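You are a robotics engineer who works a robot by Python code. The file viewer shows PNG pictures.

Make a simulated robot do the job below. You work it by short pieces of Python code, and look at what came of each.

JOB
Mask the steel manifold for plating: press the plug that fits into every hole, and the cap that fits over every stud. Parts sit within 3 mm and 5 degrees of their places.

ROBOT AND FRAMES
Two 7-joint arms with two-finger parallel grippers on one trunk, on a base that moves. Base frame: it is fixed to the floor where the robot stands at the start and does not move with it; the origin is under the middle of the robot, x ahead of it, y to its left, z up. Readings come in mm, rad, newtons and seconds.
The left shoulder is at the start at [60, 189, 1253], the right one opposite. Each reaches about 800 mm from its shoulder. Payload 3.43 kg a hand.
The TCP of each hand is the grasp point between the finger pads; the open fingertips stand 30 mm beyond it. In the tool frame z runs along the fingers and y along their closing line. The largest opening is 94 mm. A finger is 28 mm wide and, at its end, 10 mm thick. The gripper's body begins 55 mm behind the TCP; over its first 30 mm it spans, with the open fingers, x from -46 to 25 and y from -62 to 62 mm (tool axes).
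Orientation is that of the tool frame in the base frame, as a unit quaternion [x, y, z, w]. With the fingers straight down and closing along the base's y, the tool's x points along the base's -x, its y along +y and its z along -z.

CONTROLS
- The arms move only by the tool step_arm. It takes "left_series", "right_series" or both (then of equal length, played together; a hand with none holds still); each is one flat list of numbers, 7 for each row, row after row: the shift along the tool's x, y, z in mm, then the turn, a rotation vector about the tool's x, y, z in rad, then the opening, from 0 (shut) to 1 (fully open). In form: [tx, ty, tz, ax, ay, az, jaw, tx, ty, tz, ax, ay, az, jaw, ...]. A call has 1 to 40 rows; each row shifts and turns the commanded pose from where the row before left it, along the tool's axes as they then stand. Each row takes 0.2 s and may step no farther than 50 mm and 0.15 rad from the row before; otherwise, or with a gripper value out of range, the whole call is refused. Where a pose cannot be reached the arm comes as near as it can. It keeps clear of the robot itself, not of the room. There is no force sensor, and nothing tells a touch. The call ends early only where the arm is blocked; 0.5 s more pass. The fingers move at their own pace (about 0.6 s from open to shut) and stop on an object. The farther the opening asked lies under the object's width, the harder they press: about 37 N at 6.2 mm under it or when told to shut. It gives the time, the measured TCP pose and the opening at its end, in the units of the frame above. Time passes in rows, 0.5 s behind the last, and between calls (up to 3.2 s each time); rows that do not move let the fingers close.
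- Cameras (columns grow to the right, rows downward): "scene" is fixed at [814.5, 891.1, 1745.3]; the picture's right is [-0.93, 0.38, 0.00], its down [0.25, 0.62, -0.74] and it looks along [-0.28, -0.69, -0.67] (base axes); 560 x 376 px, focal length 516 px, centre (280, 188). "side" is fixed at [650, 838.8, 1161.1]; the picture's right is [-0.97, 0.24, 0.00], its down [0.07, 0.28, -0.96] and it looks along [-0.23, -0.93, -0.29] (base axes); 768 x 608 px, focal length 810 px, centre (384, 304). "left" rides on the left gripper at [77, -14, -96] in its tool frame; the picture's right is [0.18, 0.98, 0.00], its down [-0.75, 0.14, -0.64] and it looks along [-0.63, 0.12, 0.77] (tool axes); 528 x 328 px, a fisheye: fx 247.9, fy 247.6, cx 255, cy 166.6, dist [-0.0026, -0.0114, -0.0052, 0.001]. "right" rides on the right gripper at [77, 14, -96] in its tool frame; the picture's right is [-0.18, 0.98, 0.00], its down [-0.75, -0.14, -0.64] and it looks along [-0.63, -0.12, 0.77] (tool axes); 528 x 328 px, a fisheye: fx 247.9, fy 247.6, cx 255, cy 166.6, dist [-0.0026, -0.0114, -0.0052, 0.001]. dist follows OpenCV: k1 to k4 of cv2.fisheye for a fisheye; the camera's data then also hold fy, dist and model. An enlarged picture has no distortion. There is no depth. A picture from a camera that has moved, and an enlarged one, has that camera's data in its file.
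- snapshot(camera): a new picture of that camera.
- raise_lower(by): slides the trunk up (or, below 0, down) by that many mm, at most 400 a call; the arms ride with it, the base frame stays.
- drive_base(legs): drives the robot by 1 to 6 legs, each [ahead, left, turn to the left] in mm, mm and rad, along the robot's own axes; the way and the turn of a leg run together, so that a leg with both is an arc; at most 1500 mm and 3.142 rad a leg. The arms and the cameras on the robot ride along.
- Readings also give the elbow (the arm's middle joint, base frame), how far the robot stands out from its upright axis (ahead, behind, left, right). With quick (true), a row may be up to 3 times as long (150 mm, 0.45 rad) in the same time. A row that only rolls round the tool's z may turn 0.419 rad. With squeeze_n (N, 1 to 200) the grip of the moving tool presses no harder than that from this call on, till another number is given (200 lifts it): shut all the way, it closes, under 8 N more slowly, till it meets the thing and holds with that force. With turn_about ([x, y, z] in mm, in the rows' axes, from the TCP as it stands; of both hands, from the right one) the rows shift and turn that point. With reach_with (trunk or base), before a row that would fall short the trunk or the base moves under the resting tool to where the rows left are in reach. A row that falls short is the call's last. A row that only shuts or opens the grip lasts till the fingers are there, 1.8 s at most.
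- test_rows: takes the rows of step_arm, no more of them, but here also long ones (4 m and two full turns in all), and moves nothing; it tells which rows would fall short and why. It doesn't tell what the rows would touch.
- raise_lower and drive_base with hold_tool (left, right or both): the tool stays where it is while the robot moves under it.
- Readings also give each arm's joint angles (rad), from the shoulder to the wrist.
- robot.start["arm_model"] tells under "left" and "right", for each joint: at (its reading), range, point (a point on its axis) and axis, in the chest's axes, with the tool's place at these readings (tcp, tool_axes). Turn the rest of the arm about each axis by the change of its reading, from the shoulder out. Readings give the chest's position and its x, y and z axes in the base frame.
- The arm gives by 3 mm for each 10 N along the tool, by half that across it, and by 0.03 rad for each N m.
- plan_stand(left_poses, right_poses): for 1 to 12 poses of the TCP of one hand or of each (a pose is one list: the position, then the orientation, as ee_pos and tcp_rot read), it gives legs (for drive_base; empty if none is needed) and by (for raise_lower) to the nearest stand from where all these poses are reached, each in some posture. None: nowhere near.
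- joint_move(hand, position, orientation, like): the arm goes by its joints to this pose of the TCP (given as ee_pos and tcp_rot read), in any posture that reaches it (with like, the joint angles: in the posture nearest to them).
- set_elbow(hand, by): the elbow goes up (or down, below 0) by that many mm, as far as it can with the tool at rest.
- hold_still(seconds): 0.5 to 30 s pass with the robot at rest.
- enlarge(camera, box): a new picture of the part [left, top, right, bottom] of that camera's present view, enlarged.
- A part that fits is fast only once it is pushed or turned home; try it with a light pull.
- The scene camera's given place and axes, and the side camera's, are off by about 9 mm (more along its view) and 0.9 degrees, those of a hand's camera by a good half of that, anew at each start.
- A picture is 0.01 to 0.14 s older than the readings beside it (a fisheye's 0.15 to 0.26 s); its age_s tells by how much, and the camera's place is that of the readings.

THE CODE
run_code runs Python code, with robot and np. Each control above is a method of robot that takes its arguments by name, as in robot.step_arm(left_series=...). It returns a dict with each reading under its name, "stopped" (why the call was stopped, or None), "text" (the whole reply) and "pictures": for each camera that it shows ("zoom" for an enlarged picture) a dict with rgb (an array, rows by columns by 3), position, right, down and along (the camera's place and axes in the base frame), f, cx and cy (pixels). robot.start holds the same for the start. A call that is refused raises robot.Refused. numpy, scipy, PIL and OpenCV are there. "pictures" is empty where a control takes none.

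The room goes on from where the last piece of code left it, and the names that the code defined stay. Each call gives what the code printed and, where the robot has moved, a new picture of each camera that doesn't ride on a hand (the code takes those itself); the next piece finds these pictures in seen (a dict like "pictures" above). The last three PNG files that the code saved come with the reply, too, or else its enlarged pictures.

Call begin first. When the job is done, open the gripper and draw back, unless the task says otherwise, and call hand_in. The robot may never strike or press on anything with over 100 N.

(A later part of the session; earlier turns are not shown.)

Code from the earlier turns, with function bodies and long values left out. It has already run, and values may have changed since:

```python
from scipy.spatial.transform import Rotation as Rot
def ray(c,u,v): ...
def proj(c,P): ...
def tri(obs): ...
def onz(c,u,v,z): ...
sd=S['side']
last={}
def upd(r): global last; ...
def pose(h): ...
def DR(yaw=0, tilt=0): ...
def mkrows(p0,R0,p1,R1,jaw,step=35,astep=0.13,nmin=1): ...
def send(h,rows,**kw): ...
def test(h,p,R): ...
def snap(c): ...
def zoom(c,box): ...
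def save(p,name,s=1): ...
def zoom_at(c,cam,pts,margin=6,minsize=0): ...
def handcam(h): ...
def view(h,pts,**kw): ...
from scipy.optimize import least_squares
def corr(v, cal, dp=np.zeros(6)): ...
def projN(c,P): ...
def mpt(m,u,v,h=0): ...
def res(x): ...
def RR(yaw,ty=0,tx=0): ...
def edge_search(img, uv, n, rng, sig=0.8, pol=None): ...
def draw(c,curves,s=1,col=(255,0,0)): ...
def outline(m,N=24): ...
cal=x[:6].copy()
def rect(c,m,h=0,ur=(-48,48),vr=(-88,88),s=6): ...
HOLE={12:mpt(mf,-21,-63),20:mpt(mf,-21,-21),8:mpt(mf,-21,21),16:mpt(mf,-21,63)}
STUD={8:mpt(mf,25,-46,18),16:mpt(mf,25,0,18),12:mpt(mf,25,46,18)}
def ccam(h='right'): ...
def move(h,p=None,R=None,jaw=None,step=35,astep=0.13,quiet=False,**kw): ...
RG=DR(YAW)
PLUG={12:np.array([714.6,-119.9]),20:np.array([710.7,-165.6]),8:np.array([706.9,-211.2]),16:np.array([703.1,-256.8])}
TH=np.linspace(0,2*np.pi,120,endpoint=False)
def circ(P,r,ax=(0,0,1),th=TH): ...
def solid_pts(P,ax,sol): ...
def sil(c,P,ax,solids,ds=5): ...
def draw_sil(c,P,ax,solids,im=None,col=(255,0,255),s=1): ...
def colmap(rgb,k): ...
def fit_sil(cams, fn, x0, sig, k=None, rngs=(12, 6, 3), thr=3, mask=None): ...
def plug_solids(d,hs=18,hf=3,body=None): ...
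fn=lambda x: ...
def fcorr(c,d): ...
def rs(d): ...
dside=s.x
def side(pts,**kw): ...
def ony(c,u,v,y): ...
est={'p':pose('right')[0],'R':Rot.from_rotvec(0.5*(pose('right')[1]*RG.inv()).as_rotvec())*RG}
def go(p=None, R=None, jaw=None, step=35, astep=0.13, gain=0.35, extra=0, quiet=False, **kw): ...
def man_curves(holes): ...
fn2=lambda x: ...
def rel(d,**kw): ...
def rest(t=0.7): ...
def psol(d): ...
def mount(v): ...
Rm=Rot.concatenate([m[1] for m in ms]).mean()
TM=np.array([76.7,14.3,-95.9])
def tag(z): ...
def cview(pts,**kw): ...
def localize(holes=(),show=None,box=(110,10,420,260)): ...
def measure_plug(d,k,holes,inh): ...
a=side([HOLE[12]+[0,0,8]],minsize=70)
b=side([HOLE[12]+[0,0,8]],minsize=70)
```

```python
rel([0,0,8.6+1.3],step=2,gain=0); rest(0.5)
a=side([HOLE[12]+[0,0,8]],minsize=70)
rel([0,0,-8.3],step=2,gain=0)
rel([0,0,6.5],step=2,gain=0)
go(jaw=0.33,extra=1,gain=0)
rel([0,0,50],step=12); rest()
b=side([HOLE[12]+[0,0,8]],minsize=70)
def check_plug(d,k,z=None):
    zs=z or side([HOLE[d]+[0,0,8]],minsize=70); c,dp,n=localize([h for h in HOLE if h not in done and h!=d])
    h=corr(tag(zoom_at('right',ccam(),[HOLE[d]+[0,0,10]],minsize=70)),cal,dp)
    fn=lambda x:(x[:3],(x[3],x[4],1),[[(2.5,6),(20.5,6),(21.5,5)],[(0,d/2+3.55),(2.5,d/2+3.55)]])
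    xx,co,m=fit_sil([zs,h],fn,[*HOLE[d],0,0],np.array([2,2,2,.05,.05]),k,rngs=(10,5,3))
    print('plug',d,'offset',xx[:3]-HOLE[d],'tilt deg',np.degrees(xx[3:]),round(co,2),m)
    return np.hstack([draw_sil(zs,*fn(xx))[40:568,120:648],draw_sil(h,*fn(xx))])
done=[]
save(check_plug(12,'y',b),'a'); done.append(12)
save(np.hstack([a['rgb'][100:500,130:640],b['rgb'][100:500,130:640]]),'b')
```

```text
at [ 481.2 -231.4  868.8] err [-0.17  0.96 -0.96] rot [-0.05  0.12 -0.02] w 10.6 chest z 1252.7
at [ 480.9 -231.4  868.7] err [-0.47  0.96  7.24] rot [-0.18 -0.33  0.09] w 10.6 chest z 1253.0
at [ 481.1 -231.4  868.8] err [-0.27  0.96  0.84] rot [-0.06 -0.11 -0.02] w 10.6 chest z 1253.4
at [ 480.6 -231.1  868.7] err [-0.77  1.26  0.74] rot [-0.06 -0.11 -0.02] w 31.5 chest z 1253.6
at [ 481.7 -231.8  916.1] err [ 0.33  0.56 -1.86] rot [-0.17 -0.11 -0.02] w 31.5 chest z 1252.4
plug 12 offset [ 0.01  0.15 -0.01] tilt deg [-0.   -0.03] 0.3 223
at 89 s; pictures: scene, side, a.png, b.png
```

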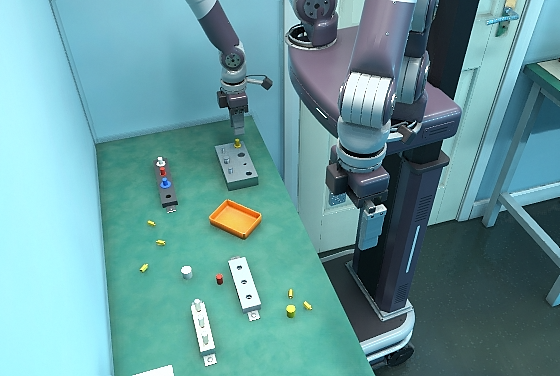

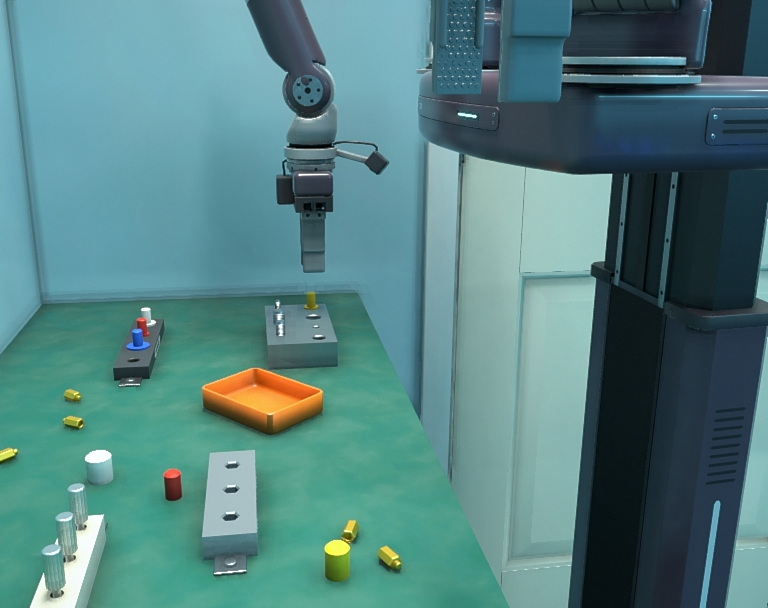

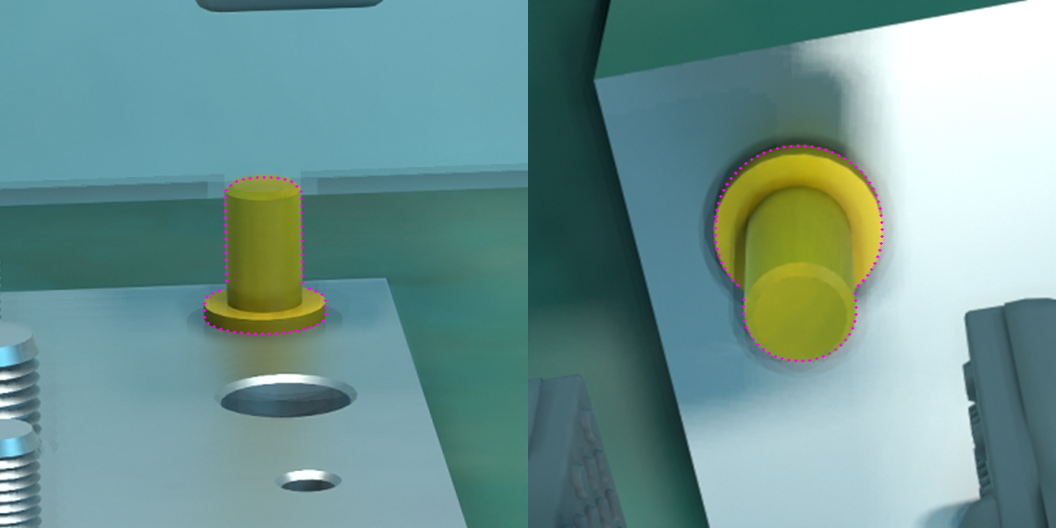

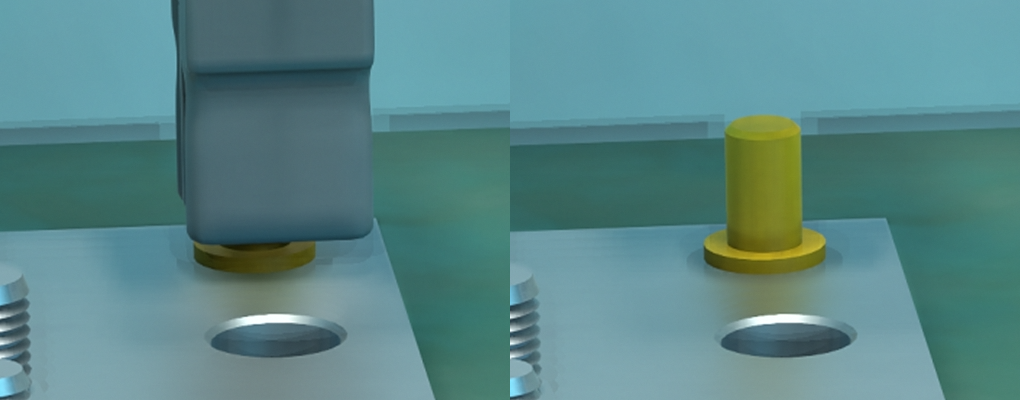

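```python
def find_plug(d,k):
    c=cview([[*PLUG[d],815],[*PLUG[d],840]],minsize=110)
    fn=lambda x:((x[0],x[1],815.5),(0,0,1),[[(2.5,6),(20.5,6),(21.5,5)],[(0,x[2]),(2.5,x[2])]])
    xx,co,n=fit_sil([c],fn,[*PLUG[d],d/2+3.55],np.array([2,2,.5]),k,rngs=(20,10,4))
    p,R=c['tcp']; inh=R.inv().apply(np.array([xx[0],xx[1],815.5])-p)
    print('plug fit',xx,round(co,2),n,'in tool',inh); save(draw_sil(c,*fn(xx)),'c')
    return inh
def pick_plug(d,k):
    go([*PLUG[d],920],RG,jaw=0.42); go([*PLUG[d],880],RG); go([*PLUG[d],858],RG,step=11); rest()
    inh=find_plug(d,k)
    assert abs(inh[0])<4 and abs(inh[1])<4 and 39<inh[2]<46
    go(est['p']+est['R'].apply(inh-[0,0,36]),step=4,gain=0); rest()
    inh=find_plug(d,k)
    if abs(inh[1])>0.6:
        go(est['p']+est['R'].apply([0,inh[1],0]),gain=0)
    go(jaw=0.2,gain=0); go(jaw=0,extra=2,gain=0)
    rel([0,0,12],step=3,gain=0); go([est['p'][0],est['p'][1],920],step=15)
    assert 9<last['right_gripper_width']<13
    inh[1]=0
    tgt=HOLE[d]-RG.apply([inh[0],0,0])
    go([tgt[0],tgt[1],920],RG); go([tgt[0],tgt[1],831.4+inh[2]+15.5],RG,step=12); rest()
    return inh
inh=pick_plug(20,'b')
off=measure_plug(20,'b',(8,16),inh)
```

```text
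at [ 710.6 -165.8  920.2] err [-0.1 -0.2  0.2] rot [-0.11  0.12 -0.13] w 39.7 chest z 1253.0
at [ 709.9 -165.3  879.8] err [-0.8  0.3 -0.2] rot [-0.1   0.35 -0.24] w 39.7 chest z 1253.0
at [ 710.  -165.3  859.3] err [-0.7  0.3  1.3] rot [ 0.1  -0.35  0.33] w 39.7 chest z 1253.0
plug fit [ 711.03 -165.56   13.75] 0.11 123 in tool [-1.14  0.02 43.22]
at [ 711.3 -166.5  850.1] err [-0.3  -0.93 -1.14] rot [ 0.06 -0.23  0.33] w 39.7 chest z 1253.0
plug fit [ 710.44 -166.31   13.71] 0.11 132 in tool [ 0.61 -0.27 35.29]
at [ 711.  -166.4  850.6] err [-0.6  -0.83 -0.64] rot [-0.05 -0.22  0.21] w 18.6 chest z 1253.0
at [ 711.7 -164.7  852.8] err [0.1  0.87 1.56] rot [-0.16 -0.22  0.21] w 10.3 chest z 1253.0
at [ 711.  -165.4  862.6] err [-0.6   0.17 -0.64] rot [-0.16 -0.22  0.21] w 10.3 chest z 1253.0
at [ 709.9 -164.1  919.3] err [-1.7   1.47 -0.7 ] rot [-0.16 -0.22  0.1 ] w 10.3 chest z 1253.0
at [ 488.4 -192.6  921. ] err [ 0.87 -1.56  1.  ] rot [ 0.23 -0.01 -0.13] w 10.2 chest z 1252.7
at [ 487.9 -191.9  882.8] err [ 0.37 -0.86  0.61] rot [ 0.23 -0.01 -0.13] w 10.2 chest z 1252.7
tcp [ 487.8  -190.67  882.07] dp [-0.26  0.89  0.78] 177 rot [ 0.26  0.06 -0.11] 
 pred [ 487.15 -190.46  846.78] side fit [487.95 846.02   0.01  13.58   9.53  10.08] 0.04 69 
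 offset to hole [ 1.03  0.53 14.58]
at 103 s; pictures: scene, side, c.png, b.png, a.png
```

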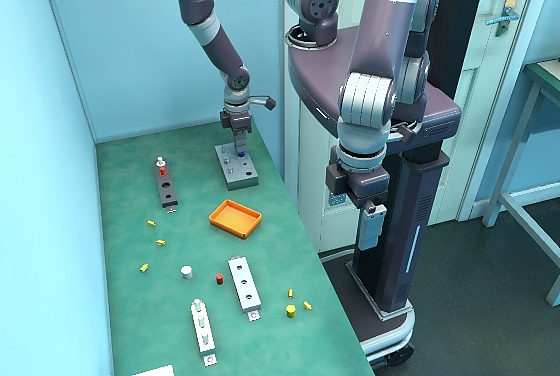

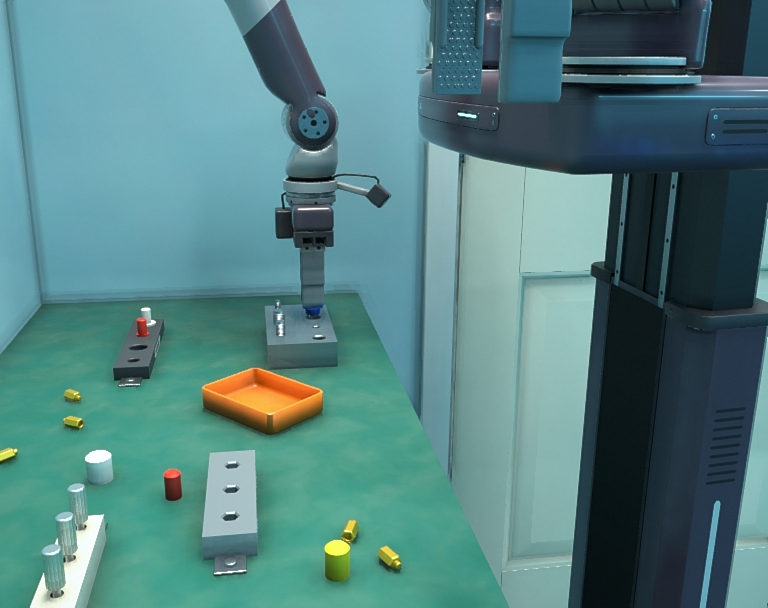

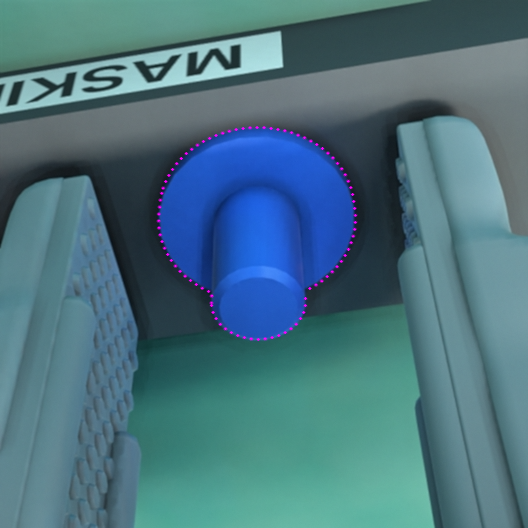

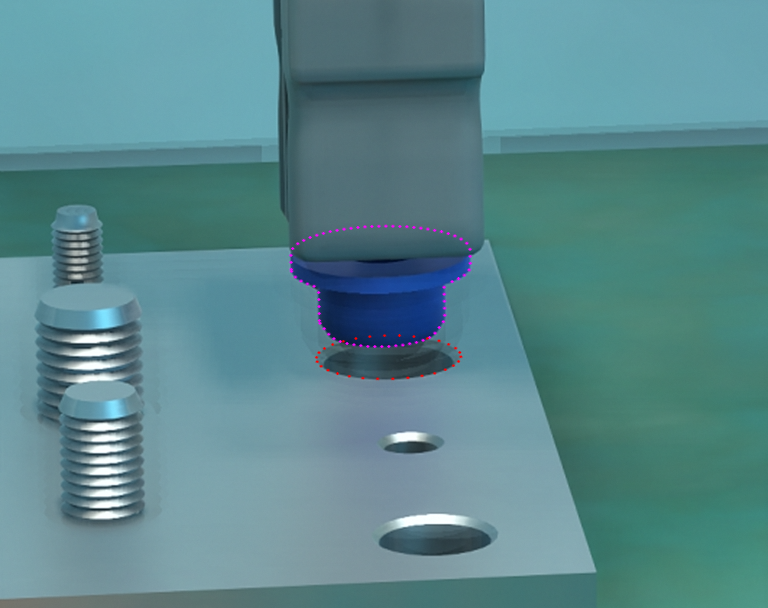

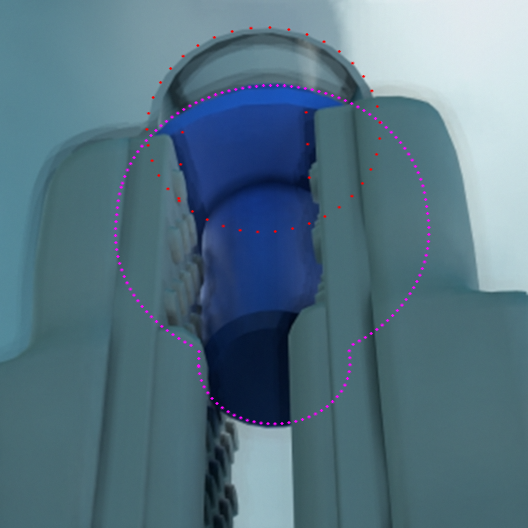

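```python
def insert(d,off,over=8.5):
    rel([-off[0],-(off[1]-0.2),-1],gain=0)
    rel([0,0,-(off[2]-1-4)],step=2,gain=0); rest(0.5)
    lag=pose('right')[0][2]-est['p'][2]
    a=side([HOLE[d]+[0,0,8]],minsize=70)
    if lag>5.5:
        save(a,'b'); print('lag too large',lag); return False
    rel([0,0,-4-over/2],step=1.5,gain=0); rest(0.5)
    rel([0,0,-over/2],step=1.5,gain=0); rest(0.5)
    b=side([HOLE[d]+[0,0,8]],minsize=70)
    save(np.hstack([a['rgb'][100:500,130:640],b['rgb'][100:500,130:640]]),'b')
    return True
rel([-off[0],-(off[1]-0.2),-1],gain=0); rest()
off=measure_plug(20,'b',(8,16),inh)
if np.hypot(*off[:2])<1.0: insert(20,off)
```

```text
at [ 489.2 -189.9  881.8] err [2.58 1.77 0.39] rot [ 0.15 -0.01 -0.08] w 10.2 chest z 1252.7
tcp [ 487.26 -190.71  881.21] dp [-1.1  -0.27  0.28] 176 rot [ 0.23  0.05 -0.13] 
 pred [ 486.62 -190.51  845.92] side fit [487.31 845.2    0.01  13.57   9.53  10.09] 0.03 69 
 offset to hole [ 0.4   0.47 13.76]
at [ 486.1 -192.1  879.9] err [-0.13 -0.16 -0.51] rot [ 0.15 -0.01 -0.08] w 10.2 chest z 1252.7
at [ 487.2 -191.8  873.5] err [0.97 0.14 1.85] rot [ 0.14 -0.12 -0.08] w 10.2 chest z 1252.8
at [ 487.5 -190.2  867.5] err [1.27 1.74 4.1 ] rot [ 0.14 -0.24  0.03] w 10.2 chest z 1252.0
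at [ 487.4 -190.1  867.5] err [1.17 1.84 8.35] rot [ 0.02 -0.34  0.03] w 10.2 chest z 1253.8
at 109 s; pictures: scene, side, a.png, b.png
```

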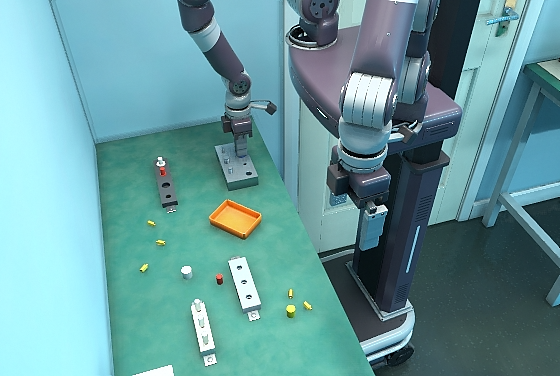

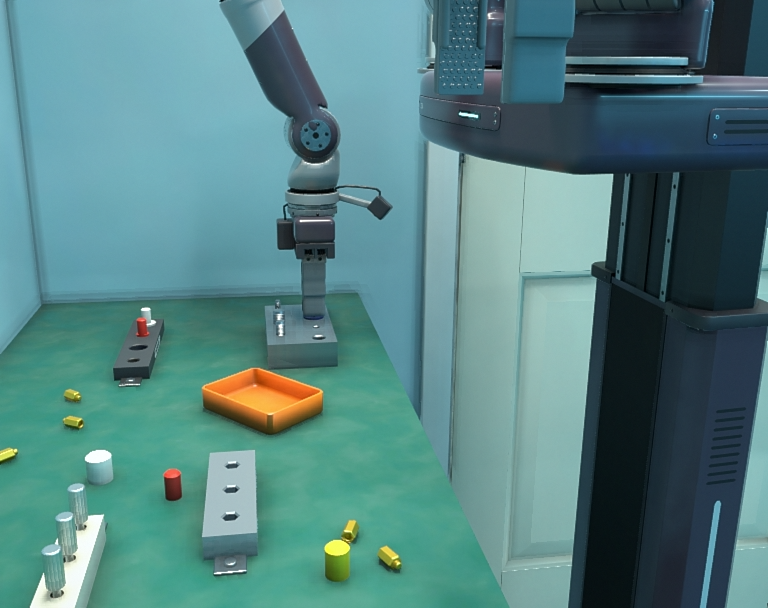

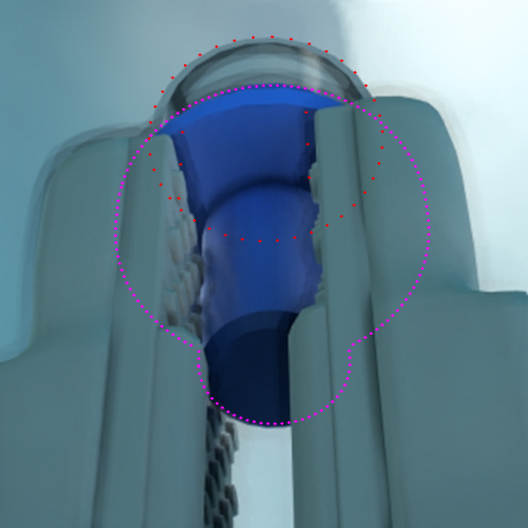

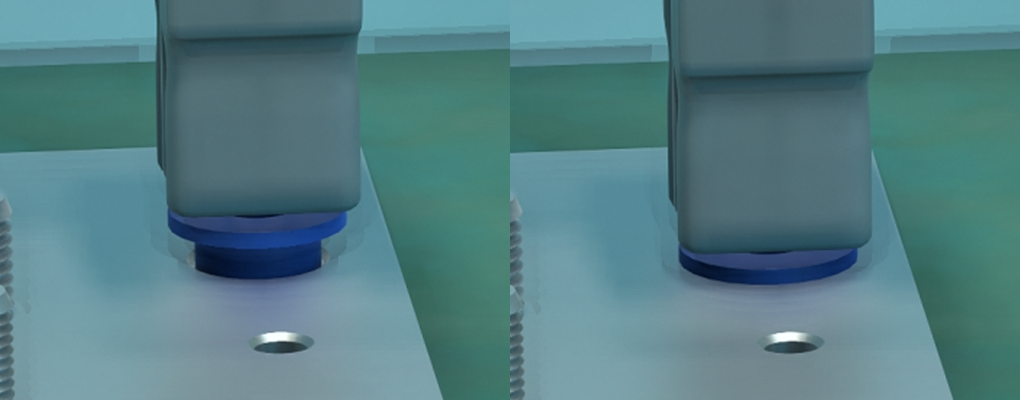

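```python
def finish(over=8.5,jaw=0.33,up=50):
    z0=pose('right')[0][2]
    rel([0,0,over+1.2],step=2.5,gain=0); print('rise under light pull',round(pose('right')[0][2]-z0,1))
    rel([0,0,-8.2],step=2.5,gain=0)
    rel([0,0,6.5],step=2.5,gain=0)
    go(jaw=jaw,extra=1,gain=0)
    rel([0,0,up],step=12); rest()
finish()
save(check_plug(20,'b'),'d'); done.append(20)
```

```text
at [ 487.5 -190.2  867.5] err [ 1.27  1.74 -1.35] rot [ 0.03 -0.12 -0.08] w 10.2 chest z 1253.0
rise under light pull 0.0
at [ 487.4 -190.2  867.5] err [1.17 1.74 6.85] rot [-0.09 -0.23 -0.08] w 10.2 chest z 1252.5
at [ 487.5 -190.2  867.5] err [1.27 1.74 0.35] rot [ 0.03 -0.12 -0.08] w 10.2 chest z 1253.1
at [ 487.  -190.3  867.1] err [ 0.77  1.64 -0.05] rot [-0.08  0.   -0.08] w 31.3 chest z 1253.4
at [ 486.3 -190.1  917.6] err [0.07 1.84 0.45] rot [-0.08 -0.11 -0.08] w 31.3 chest z 1253.4
plug 20 offset [0.03 0.02 0.02] tilt deg [0.05 0.02] 0.32 278
at 115 s; pictures: scene, side, d.png
```

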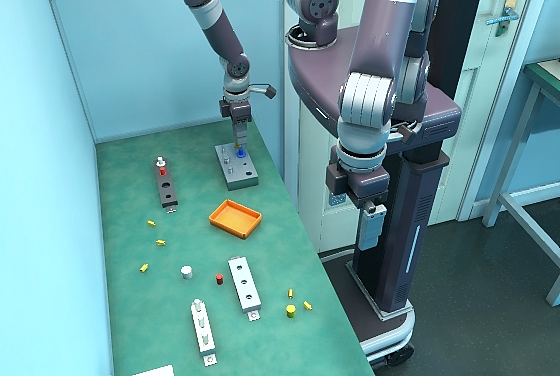

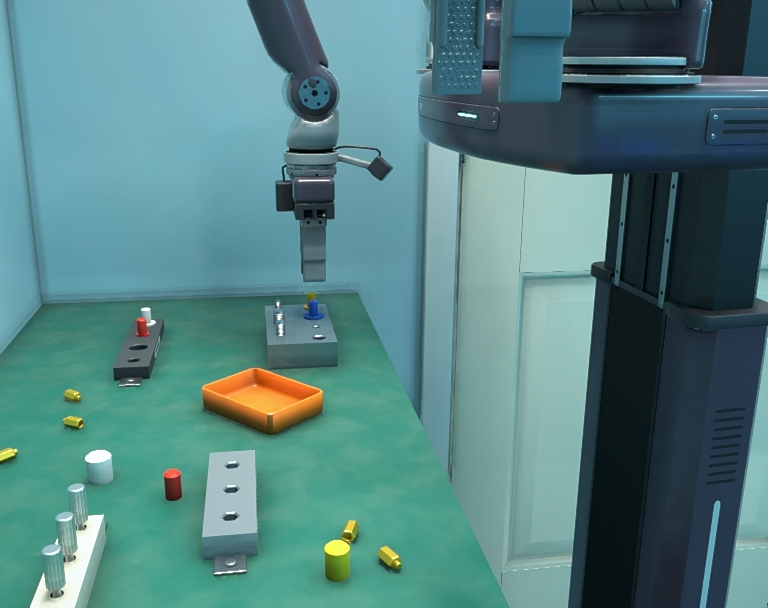

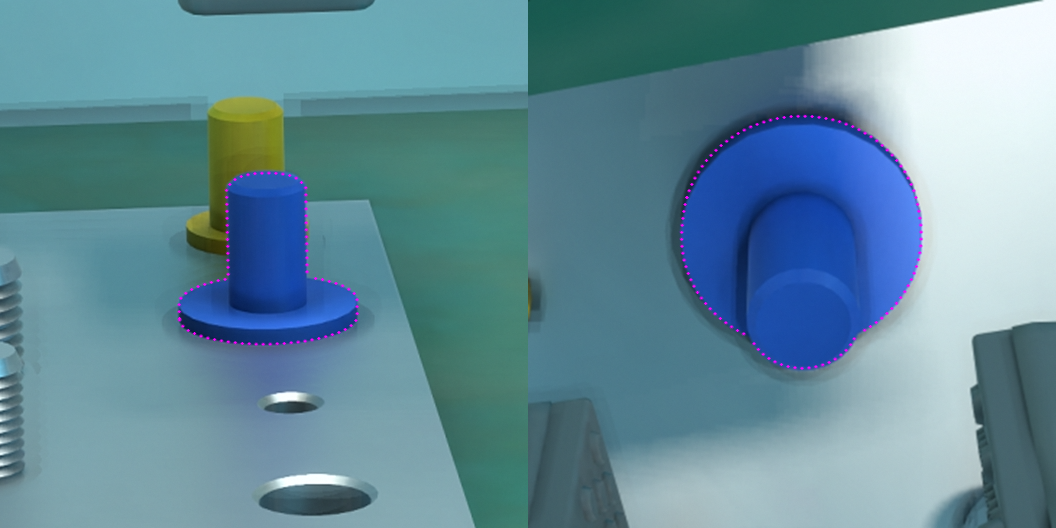

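```python
inh=pick_plug(8,'r')
off=measure_plug(8,'r',(16,),inh)
```

```text
at [ 706.  -209.6  920.1] err [-0.9  1.6  0.1] rot [ 0.12  0.11 -0.13] w 39.6 chest z 1253.3
at [ 707.1 -211.2  879.5] err [ 0.2  0.  -0.5] rot [ 0.12  0.11 -0.13] w 39.6 chest z 1252.6
at [ 707.5 -211.3  857.1] err [ 0.6 -0.1 -0.9] rot [-0.45  0.25  0.44] w 39.6 chest z 1252.6
plug fit [ 707.16 -212.18    7.71] 0.1 92 in tool [ 0.07 -0.32 42.07]
at [ 707.3 -212.   850.7] err [ 0.29 -0.44 -0.92] rot [-0.3   0.05  0.29] w 39.6 chest z 1252.6
plug fit [ 706.38 -211.78    7.66] 0.09 96 in tool [ 0.56  0.52 35.57]
at [ 706.6 -212.1  852.6] err [-0.41 -0.54  0.98] rot [0.17 0.14 0.29] w 18.3 chest z 1252.6
at [ 707.5 -212.1  851.2] err [ 0.49 -0.54 -0.42] rot [ 0.03 -0.31  0.17] w 10.3 chest z 1252.6
at [ 707.6 -211.1  863.3] err [ 0.59  0.46 -0.32] rot [-0.09 -0.42  0.17] w 10.3 chest z 1252.6
at [ 707.9 -211.8  918.8] err [ 0.89 -0.24 -1.2 ] rot [0.16 0.03 0.17] w 10.3 chest z 1253.5
at [ 489.9 -148.8  920. ] err [-1.07  0.38  0.  ] rot [-0.35 -0.1  -0.01] w 10.3 chest z 1252.4
at [ 491.1 -149.4  880.8] err [ 0.13 -0.22 -1.67] rot [-0.23 -0.1  -0.01] w 10.3 chest z 1252.2
tcp [ 490.62 -149.2   882.42] dp [-0.12  0.39  0.62] 148 rot [-0.2  -0.13 -0.13] 
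 pred [ 490.14 -149.27  846.85] side fit [490.84 845.97  -0.     7.43   3.45   9.95] 0.03 49 
 offset to hole [ 0.43 -0.14 14.53]
at 129 s; pictures: scene, side, c.png, b.png, a.png
```

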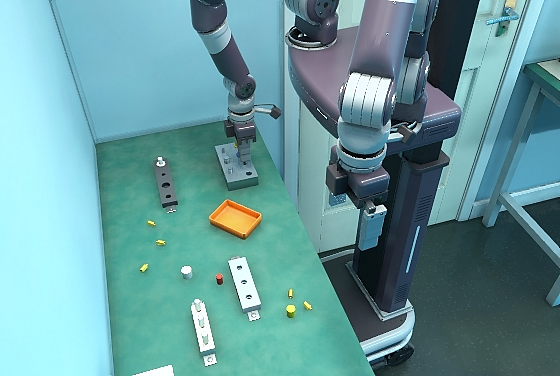

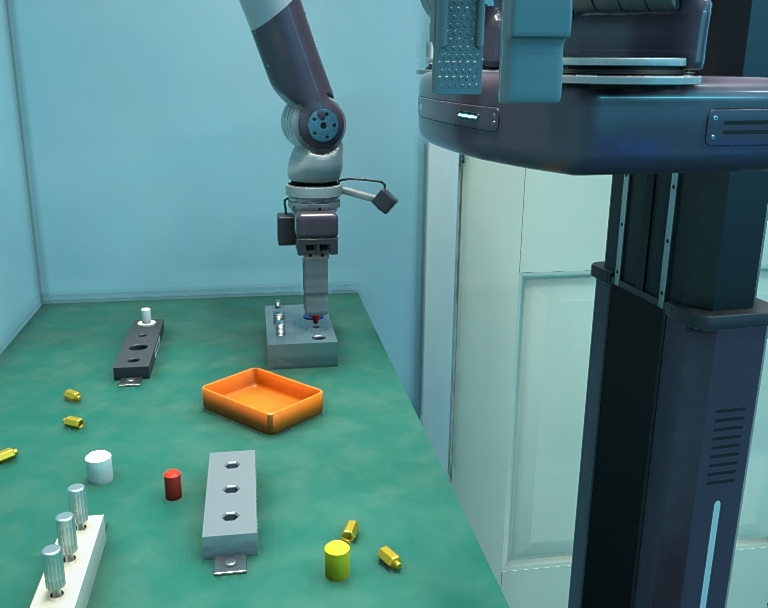

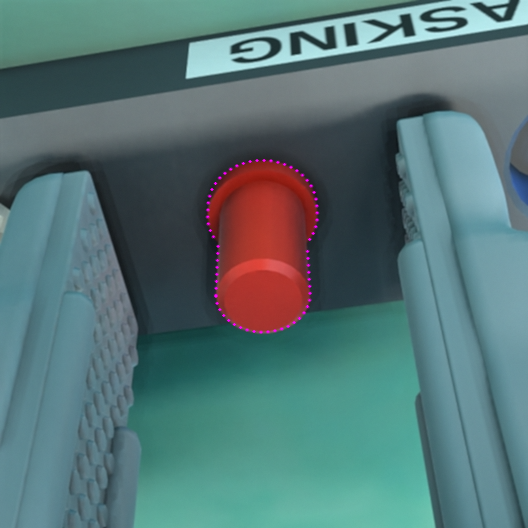

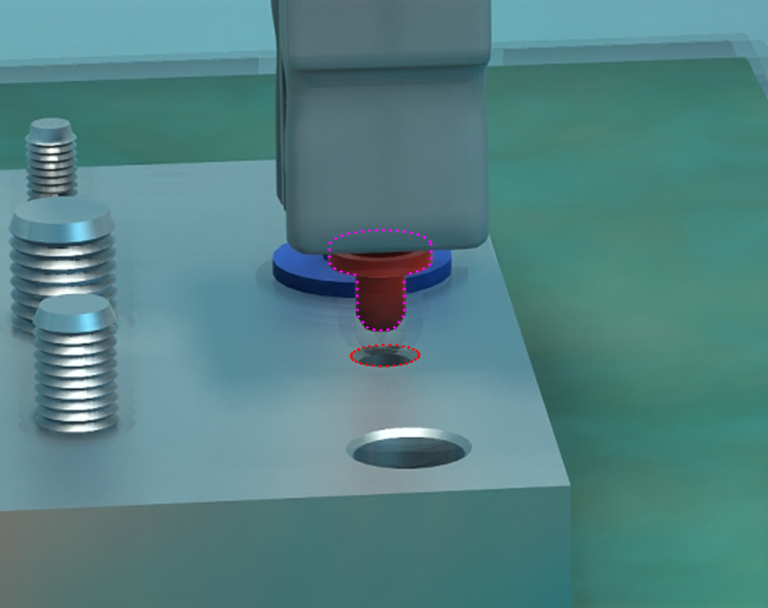

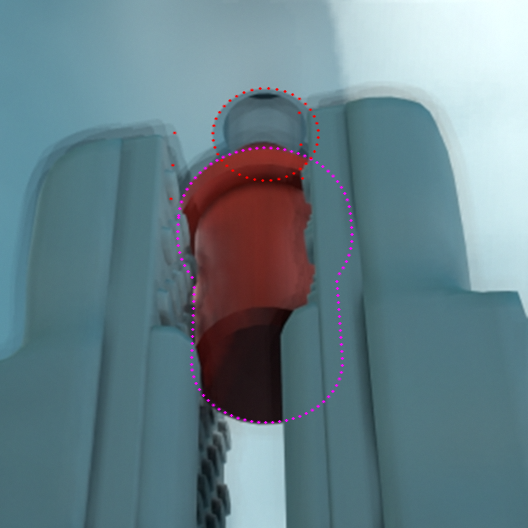

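```python
ok=insert(8,off)
print(ok,'expected seat z',882.4-14.53)
```

```text
at [ 490.6 -147.8  881.7] err [0.01 1.11 0.82] rot [-0.15 -0.07 -0.01] w 10.3 chest z 1252.2
at [ 491.3 -149.6  872.8] err [ 0.71 -0.69  1.44] rot [-0.38  0.06 -0.12] w 10.3 chest z 1252.3
at [ 491.  -149.7  866.9] err [ 0.41 -0.79  3.79] rot [-0.04 -0.07 -0.01] w 10.3 chest z 1253.1
at [ 490.9 -149.5  866.8] err [ 0.31 -0.59  7.94] rot [-0.39 -0.17 -0.12] w 10.3 chest z 1253.3
True expected seat z 867.87
at 134 s; pictures: scene, side, b.png
```

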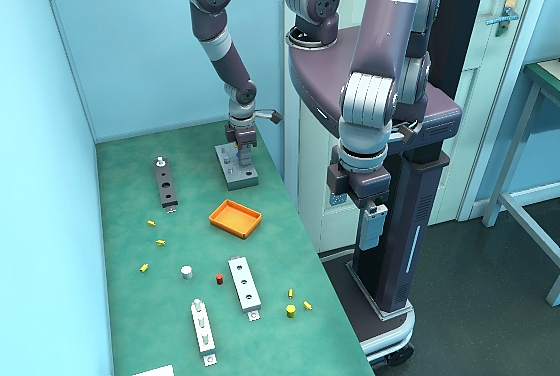

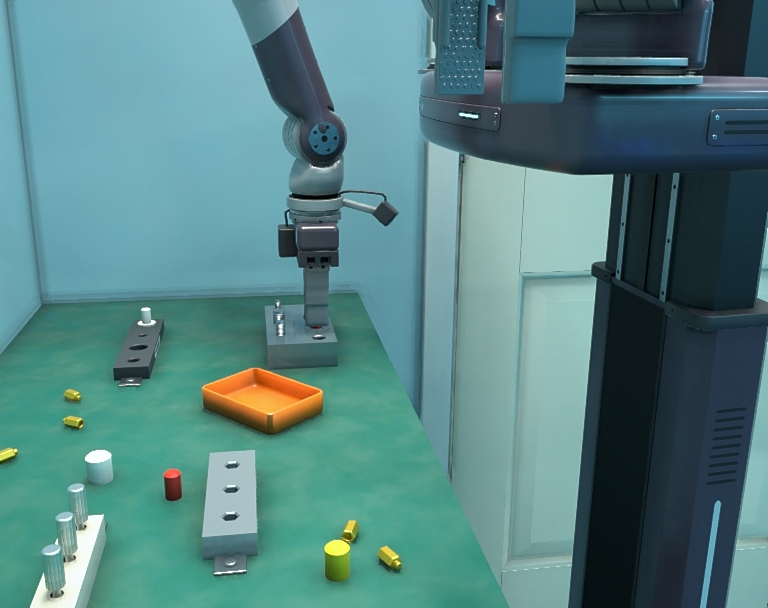

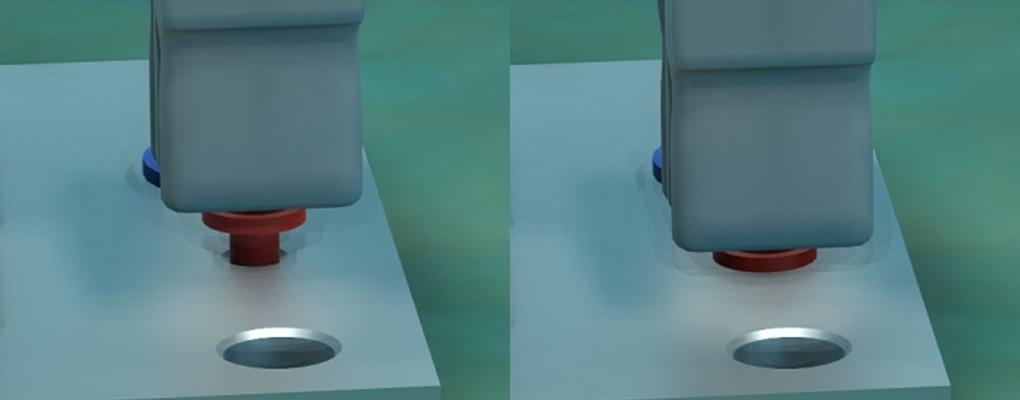

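```python
finish()
save(check_plug(8,'r'),'d'); done.append(8)
go([*PLUG[16],920],RG,jaw=0.42); print(last['right_elbow']); go([*PLUG[16],880],RG); go([*PLUG[16],858],RG,step=11); rest()
inh=find_plug(16,'w')
```

```text
at [ 491.1 -149.7  866.9] err [ 0.51 -0.79 -1.66] rot [-0.03  0.04 -0.12] w 10.3 chest z 1252.8
rise under light pull 0.1
at [ 491.  -149.7  866.8] err [ 0.41 -0.79  6.44] rot [-0.04 -0.19 -0.24] w 10.3 chest z 1253.2
at [ 491.1 -149.7  866.8] err [ 0.51 -0.79 -0.06] rot [-0.15  0.05 -0.12] w 10.3 chest z 1251.6
at [ 491.3 -149.3  867. ] err [ 0.71 -0.39  0.14] rot [-0.15  0.05 -0.12] w 31.3 chest z 1251.9
at [ 490.8 -148.3  917.6] err [0.21 0.61 0.74] rot [-0.15  0.05 -0.12] w 31.3 chest z 1251.9
plug 8 offset [ 0.02 -0.    0.02] tilt deg [-0. -0.] 0.41 208
at [ 702.2 -257.1  920.5] err [-0.9 -0.3  0.5] rot [ 0.34 -0.01 -0.13] w 39.4 chest z 1252.0
[567.8, -235.8, 1366.1]
at [ 703.2 -257.8  880. ] err [ 0.1 -1.   0. ] rot [ 0.34 -0.13 -0.13] w 39.4 chest z 1252.0
at [ 704.8 -255.9  858.1] err [1.7 0.9 0.1] rot [-0.22  0.24  0.44] w 39.4 chest z 1252.0
plug fit [ 702.22 -257.36   11.57] 0.12 113 in tool [ 0.78 -1.07 42.19]
at 145 s; pictures: scene, side, d.png, c.png
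```

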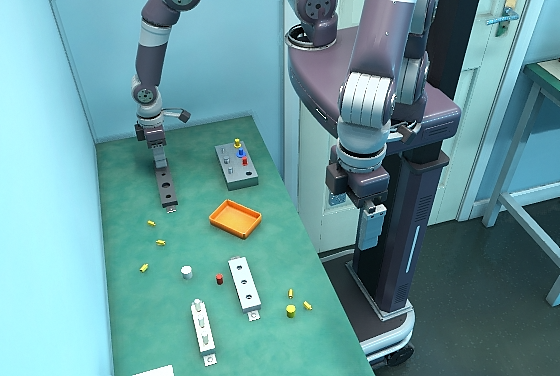

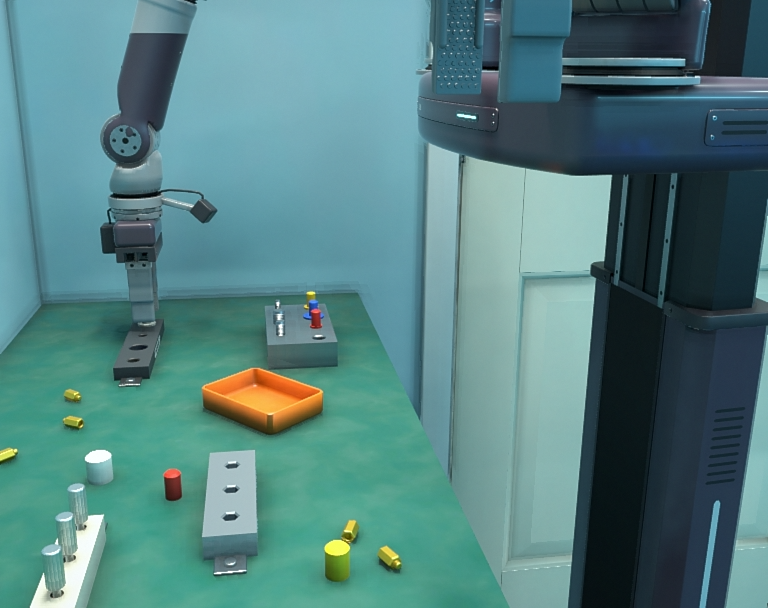

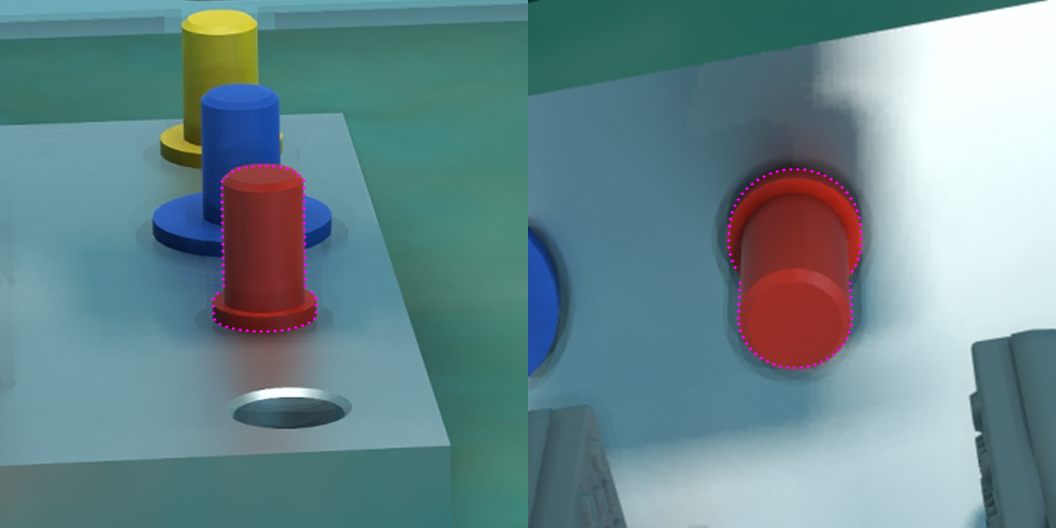

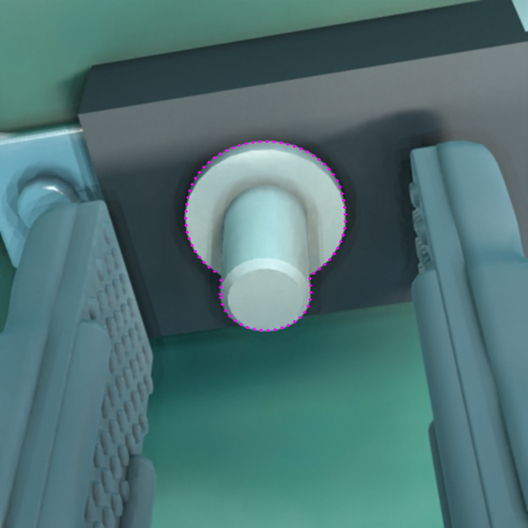

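```python
d=16
go(est['p']+est['R'].apply(inh-[0,0,36]),step=4,gain=0); rest()
inh=find_plug(16,'w')
if abs(inh[1])>0.6: go(est['p']+est['R'].apply([0,inh[1],0]),gain=0)
go(jaw=0.2,gain=0); go(jaw=0,extra=2,gain=0)
rel([0,0,12],step=3,gain=0); go([est['p'][0],est['p'][1],925],step=15)
assert 9<last['right_gripper_width']<13
inh[1]=0
tgt=HOLE[d]-RG.apply([inh[0],0,0])
go([tgt[0],tgt[1],925],RG); go([tgt[0],tgt[1],831.4+inh[2]+16],RG,step=12); rest()
off=measure_plug(16,None,(),inh+[0,0,0.7])
```

```text
at [ 702.9 -257.4  853.5] err [0.08 0.1  1.65] rot [-0.14  0.16  0.29] w 39.4 chest z 1252.0
plug fit [ 703.17 -257.27   11.68] 0.22 116 in tool [-1.09 -0.06 37.56]
at [ 703.  -257.8  853.1] err [ 0.18 -0.3   1.25] rot [0.31 0.02 0.29] w 18.6 chest z 1252.0
at [ 702.9 -257.2  853.3] err [0.08 0.3  1.45] rot [0.31 0.02 0.29] w 10.5 chest z 1252.0
at [ 703.3 -258.1  864.4] err [ 0.48 -0.6   0.55] rot [0.31 0.02 0.29] w 10.5 chest z 1252.0
at [ 703.7 -257.9  926. ] err [ 0.88 -0.4   1.  ] rot [0.31 0.02 0.29] w 10.5 chest z 1251.9
at [ 492.  -105.6  923.8] err [-0.81  1.58 -1.2 ] rot [ 0.    0.   -0.13] w 10.5 chest z 1252.1
at [ 493.  -106.5  884.7] err [ 0.19  0.68 -0.26] rot [-0.11  0.   -0.13] w 10.5 chest z 1251.5
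tcp [ 492.56 -106.37  884.63] dp [-0.06  0.23  0.24] 110 rot [-0.06  0.03 -0.13] 
 pred [ 493.63 -106.5   846.37] side fit [493.31 848.21  -0.    11.59   7.65  11.57] 0.24 55 
 offset to hole [-0.59  0.77 16.77]
at 155 s; pictures: scene, side, c.png, b.png, a.png
```

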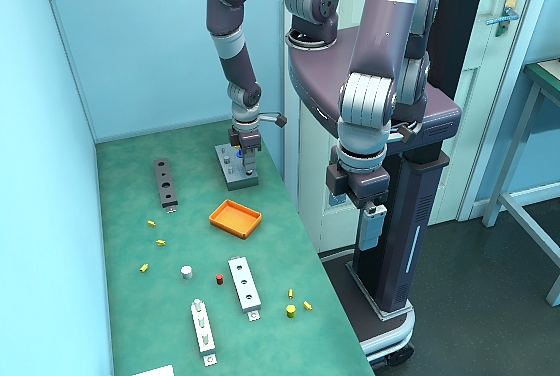

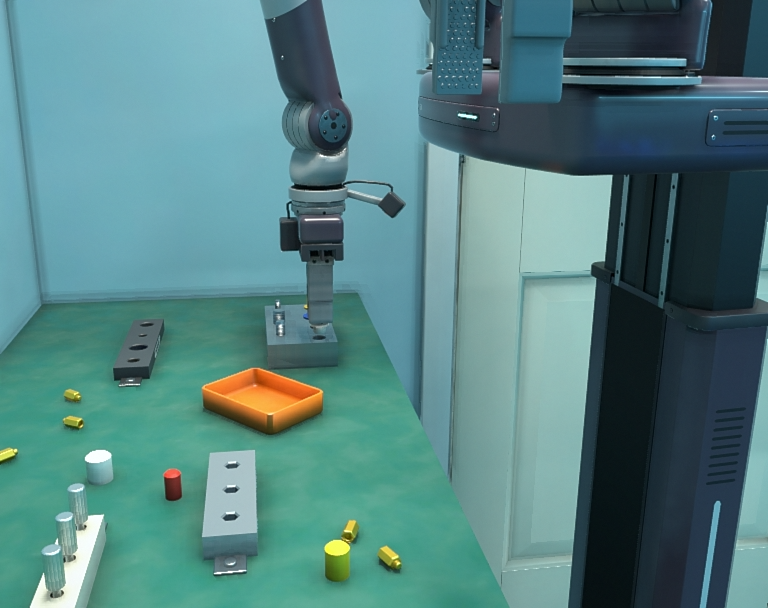

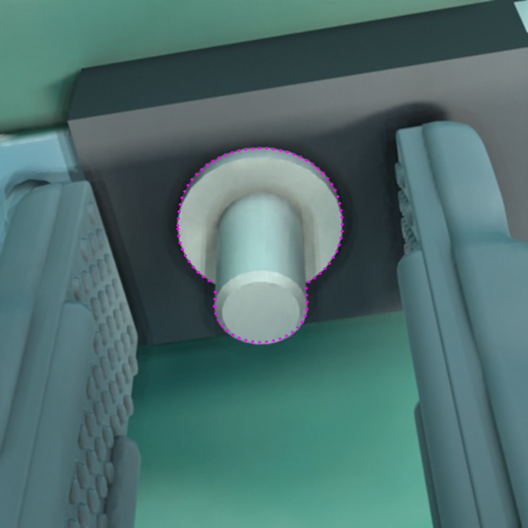

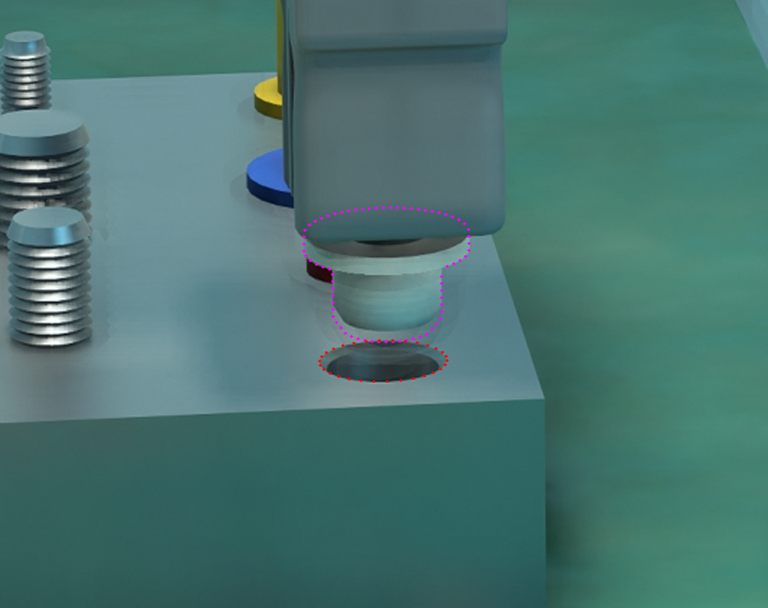

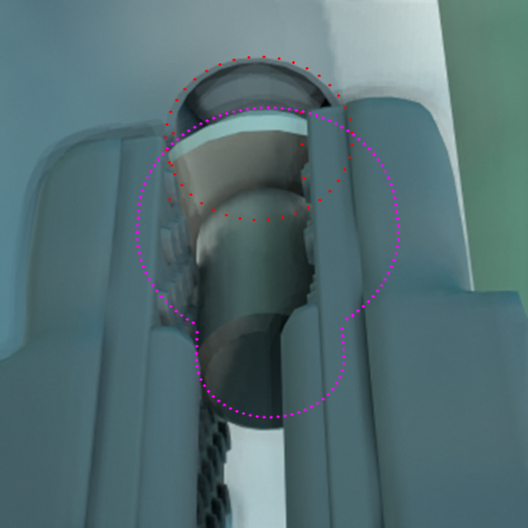

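```python
ok=insert(16,off)
print(ok,'expected seat z',884.63-16.77)
```

```text
at [ 494.  -106.5  884.1] err [0.53 1.02 0.23] rot [-0.07  0.   -0.08] w 10.5 chest z 1251.5
at [ 493.7 -108.2  873.1] err [ 0.23 -0.68  1.01] rot [-0.07  0.   -0.08] w 10.5 chest z 1252.2
at [ 494.1 -107.2  868.5] err [0.63 0.32 4.66] rot [-0.07  0.   -0.08] w 10.5 chest z 1252.3
at [ 494.  -107.2  868.3] err [0.53 0.32 8.71] rot [-0.08 -0.11 -0.08] w 10.6 chest z 1253.1
True expected seat z 867.86
at 161 s; pictures: scene, side, b.png
```

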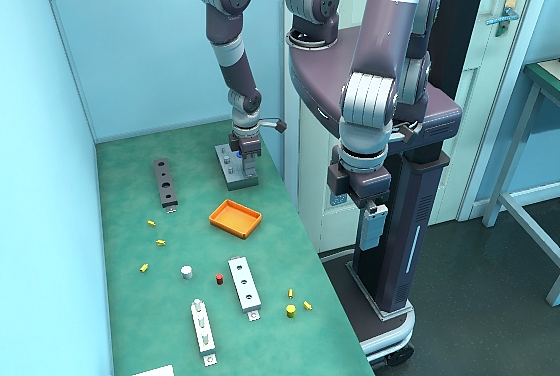

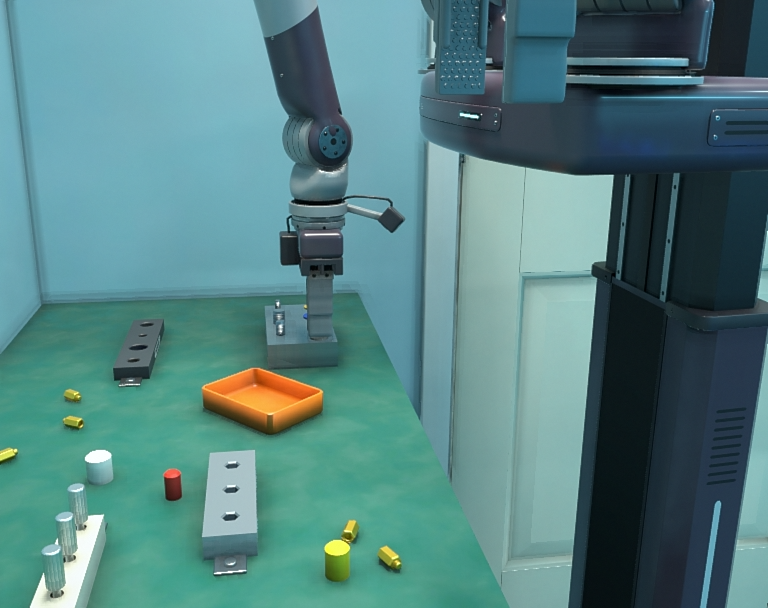

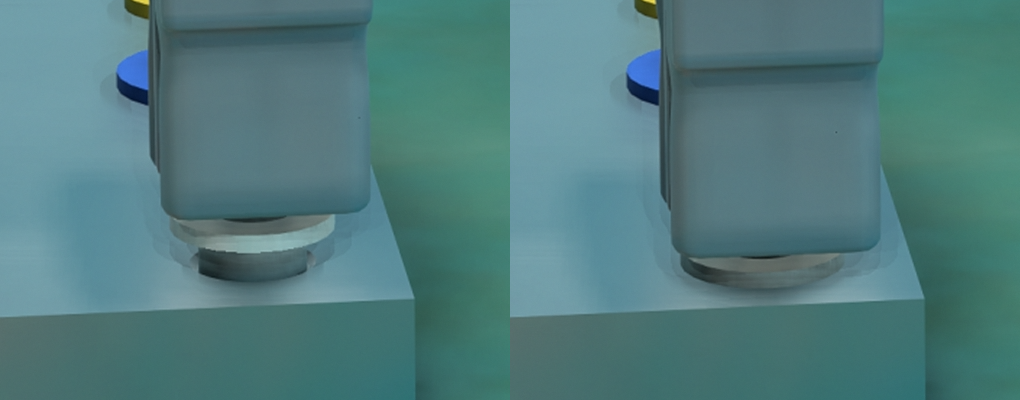

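```python
finish()
save(check_plug(16,None),'d'); done.append(16)
sdc=fcorr(sd,dside)
CAP={}
for k,uv in {16:(99.5,478),8:(173.3,495.5),12:(337.3,573.5)}.items():
    CAP[k]=onz(sdc,*uv,799.6); print(k,CAP[k])
ims=[]
for k,col,r0 in((8,'r',8),(12,'y',10),(16,None,12)):
    z=side([CAP[k]+[0,0,12]],minsize=70)
    fn=lambda x:((x[0],x[1],799.6),(0,0,1),[[(0,x[2]),(x[3]-1.5,x[2]),(x[3],x[2]-1.5)]])
    xx,co,n=fit_sil([z],fn,[*CAP[k][:2],r0,24],np.array([8,8,3,5]),col,rngs=(25,12,5,3)); print(k,xx,co,n)
    CAP[k]=np.array([*xx[:2],799.6]); ims.append(draw_sil(z,*fn(xx))[100:500,184:584])
save(np.hstack(ims),'a')
for k in CAP:
    for yaw in(0,30):
        print(k,yaw,test('right',CAP[k]+[0,0,38],DR(yaw)))
print(robot.plan_stand(right_poses=[[*(CAP[k]+[0,0,h]),0,1,0,0] for k in CAP for h in(38,130)]+[[*(STUD[k]+[0,0,h]),0,1,0,0] for k in STUD for h in (15,90)])['text'])
```

```text
at [ 494.2 -107.3  868.3] err [ 0.73  0.22 -0.99] rot [ 0.27 -0.01 -0.08] w 10.5 chest z 1252.1
rise under light pull 0.1
at [ 494.  -107.1  868.2] err [0.53 0.42 7.11] rot [-0.08 -0.11  0.03] w 10.5 chest z 1252.6
at [ 494.2 -107.3  868.3] err [0.73 0.22 0.71] rot [ 0.04  0.11 -0.08] w 10.5 chest z 1251.8
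at [ 493.4 -107.2  867.2] err [-0.07  0.32 -0.39] rot [-0.07  0.12 -0.08] w 31.2 chest z 1252.1
at [ 494.  -107.   917.3] err [ 0.53  0.52 -0.29] rot [ 0.04 -0.   -0.08] w 31.2 chest z 1252.1
plug 16 offset [ 0.05 -0.16 -0.08] tilt deg [0.18 0.02] 0.34 262
16 [733.79 137.63 799.6 ]
8 [670.04 183.84 799.6 ]
12 [554.26 324.87 799.6 ]
8 [669.62 186.51   6.83  23.66] 0.08979105438226877 156
12 [554.45 326.1    8.84  23.73] 0.11871235500145007 203
16 [732.87 140.18  10.95  23.72] 0.13822879203127572 187
16 0 every row is in reach
16 30 every row is in reach
8 0 every row is in reach
8 30 every row is in reach
12 0 right hand would fall short: row 1 (row 1: the arm would meet the robot's body; short by 36.0 mm and 0.0 rad; no clear posture reaches the last pose from here; it does with the base 71.0 mm ahead and 71.0 to the left; it does with the tool turned by [0.524, 0.0, 0.0] rad about the base axes; with reach_with the robot looks for a place from which the rows are in reach)
12 30 right hand would fall short: row 1 (row 1: the arm would meet the robot's body; short by 36.0 mm and 0.052 rad; no clear posture reaches the last pose from here; it does with the base 71.0 mm ahead and 71.0 to the left; it does with the tool turned by [0.506, -0.14, 0.0] rad about the base axes; with reach_with the robot looks for a place from which the rows are in reach)
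legs: [[75.0, 150.0, 0.0]]
by: 0.0
at 166 s; pictures: scene, side, d.png, a.png
```

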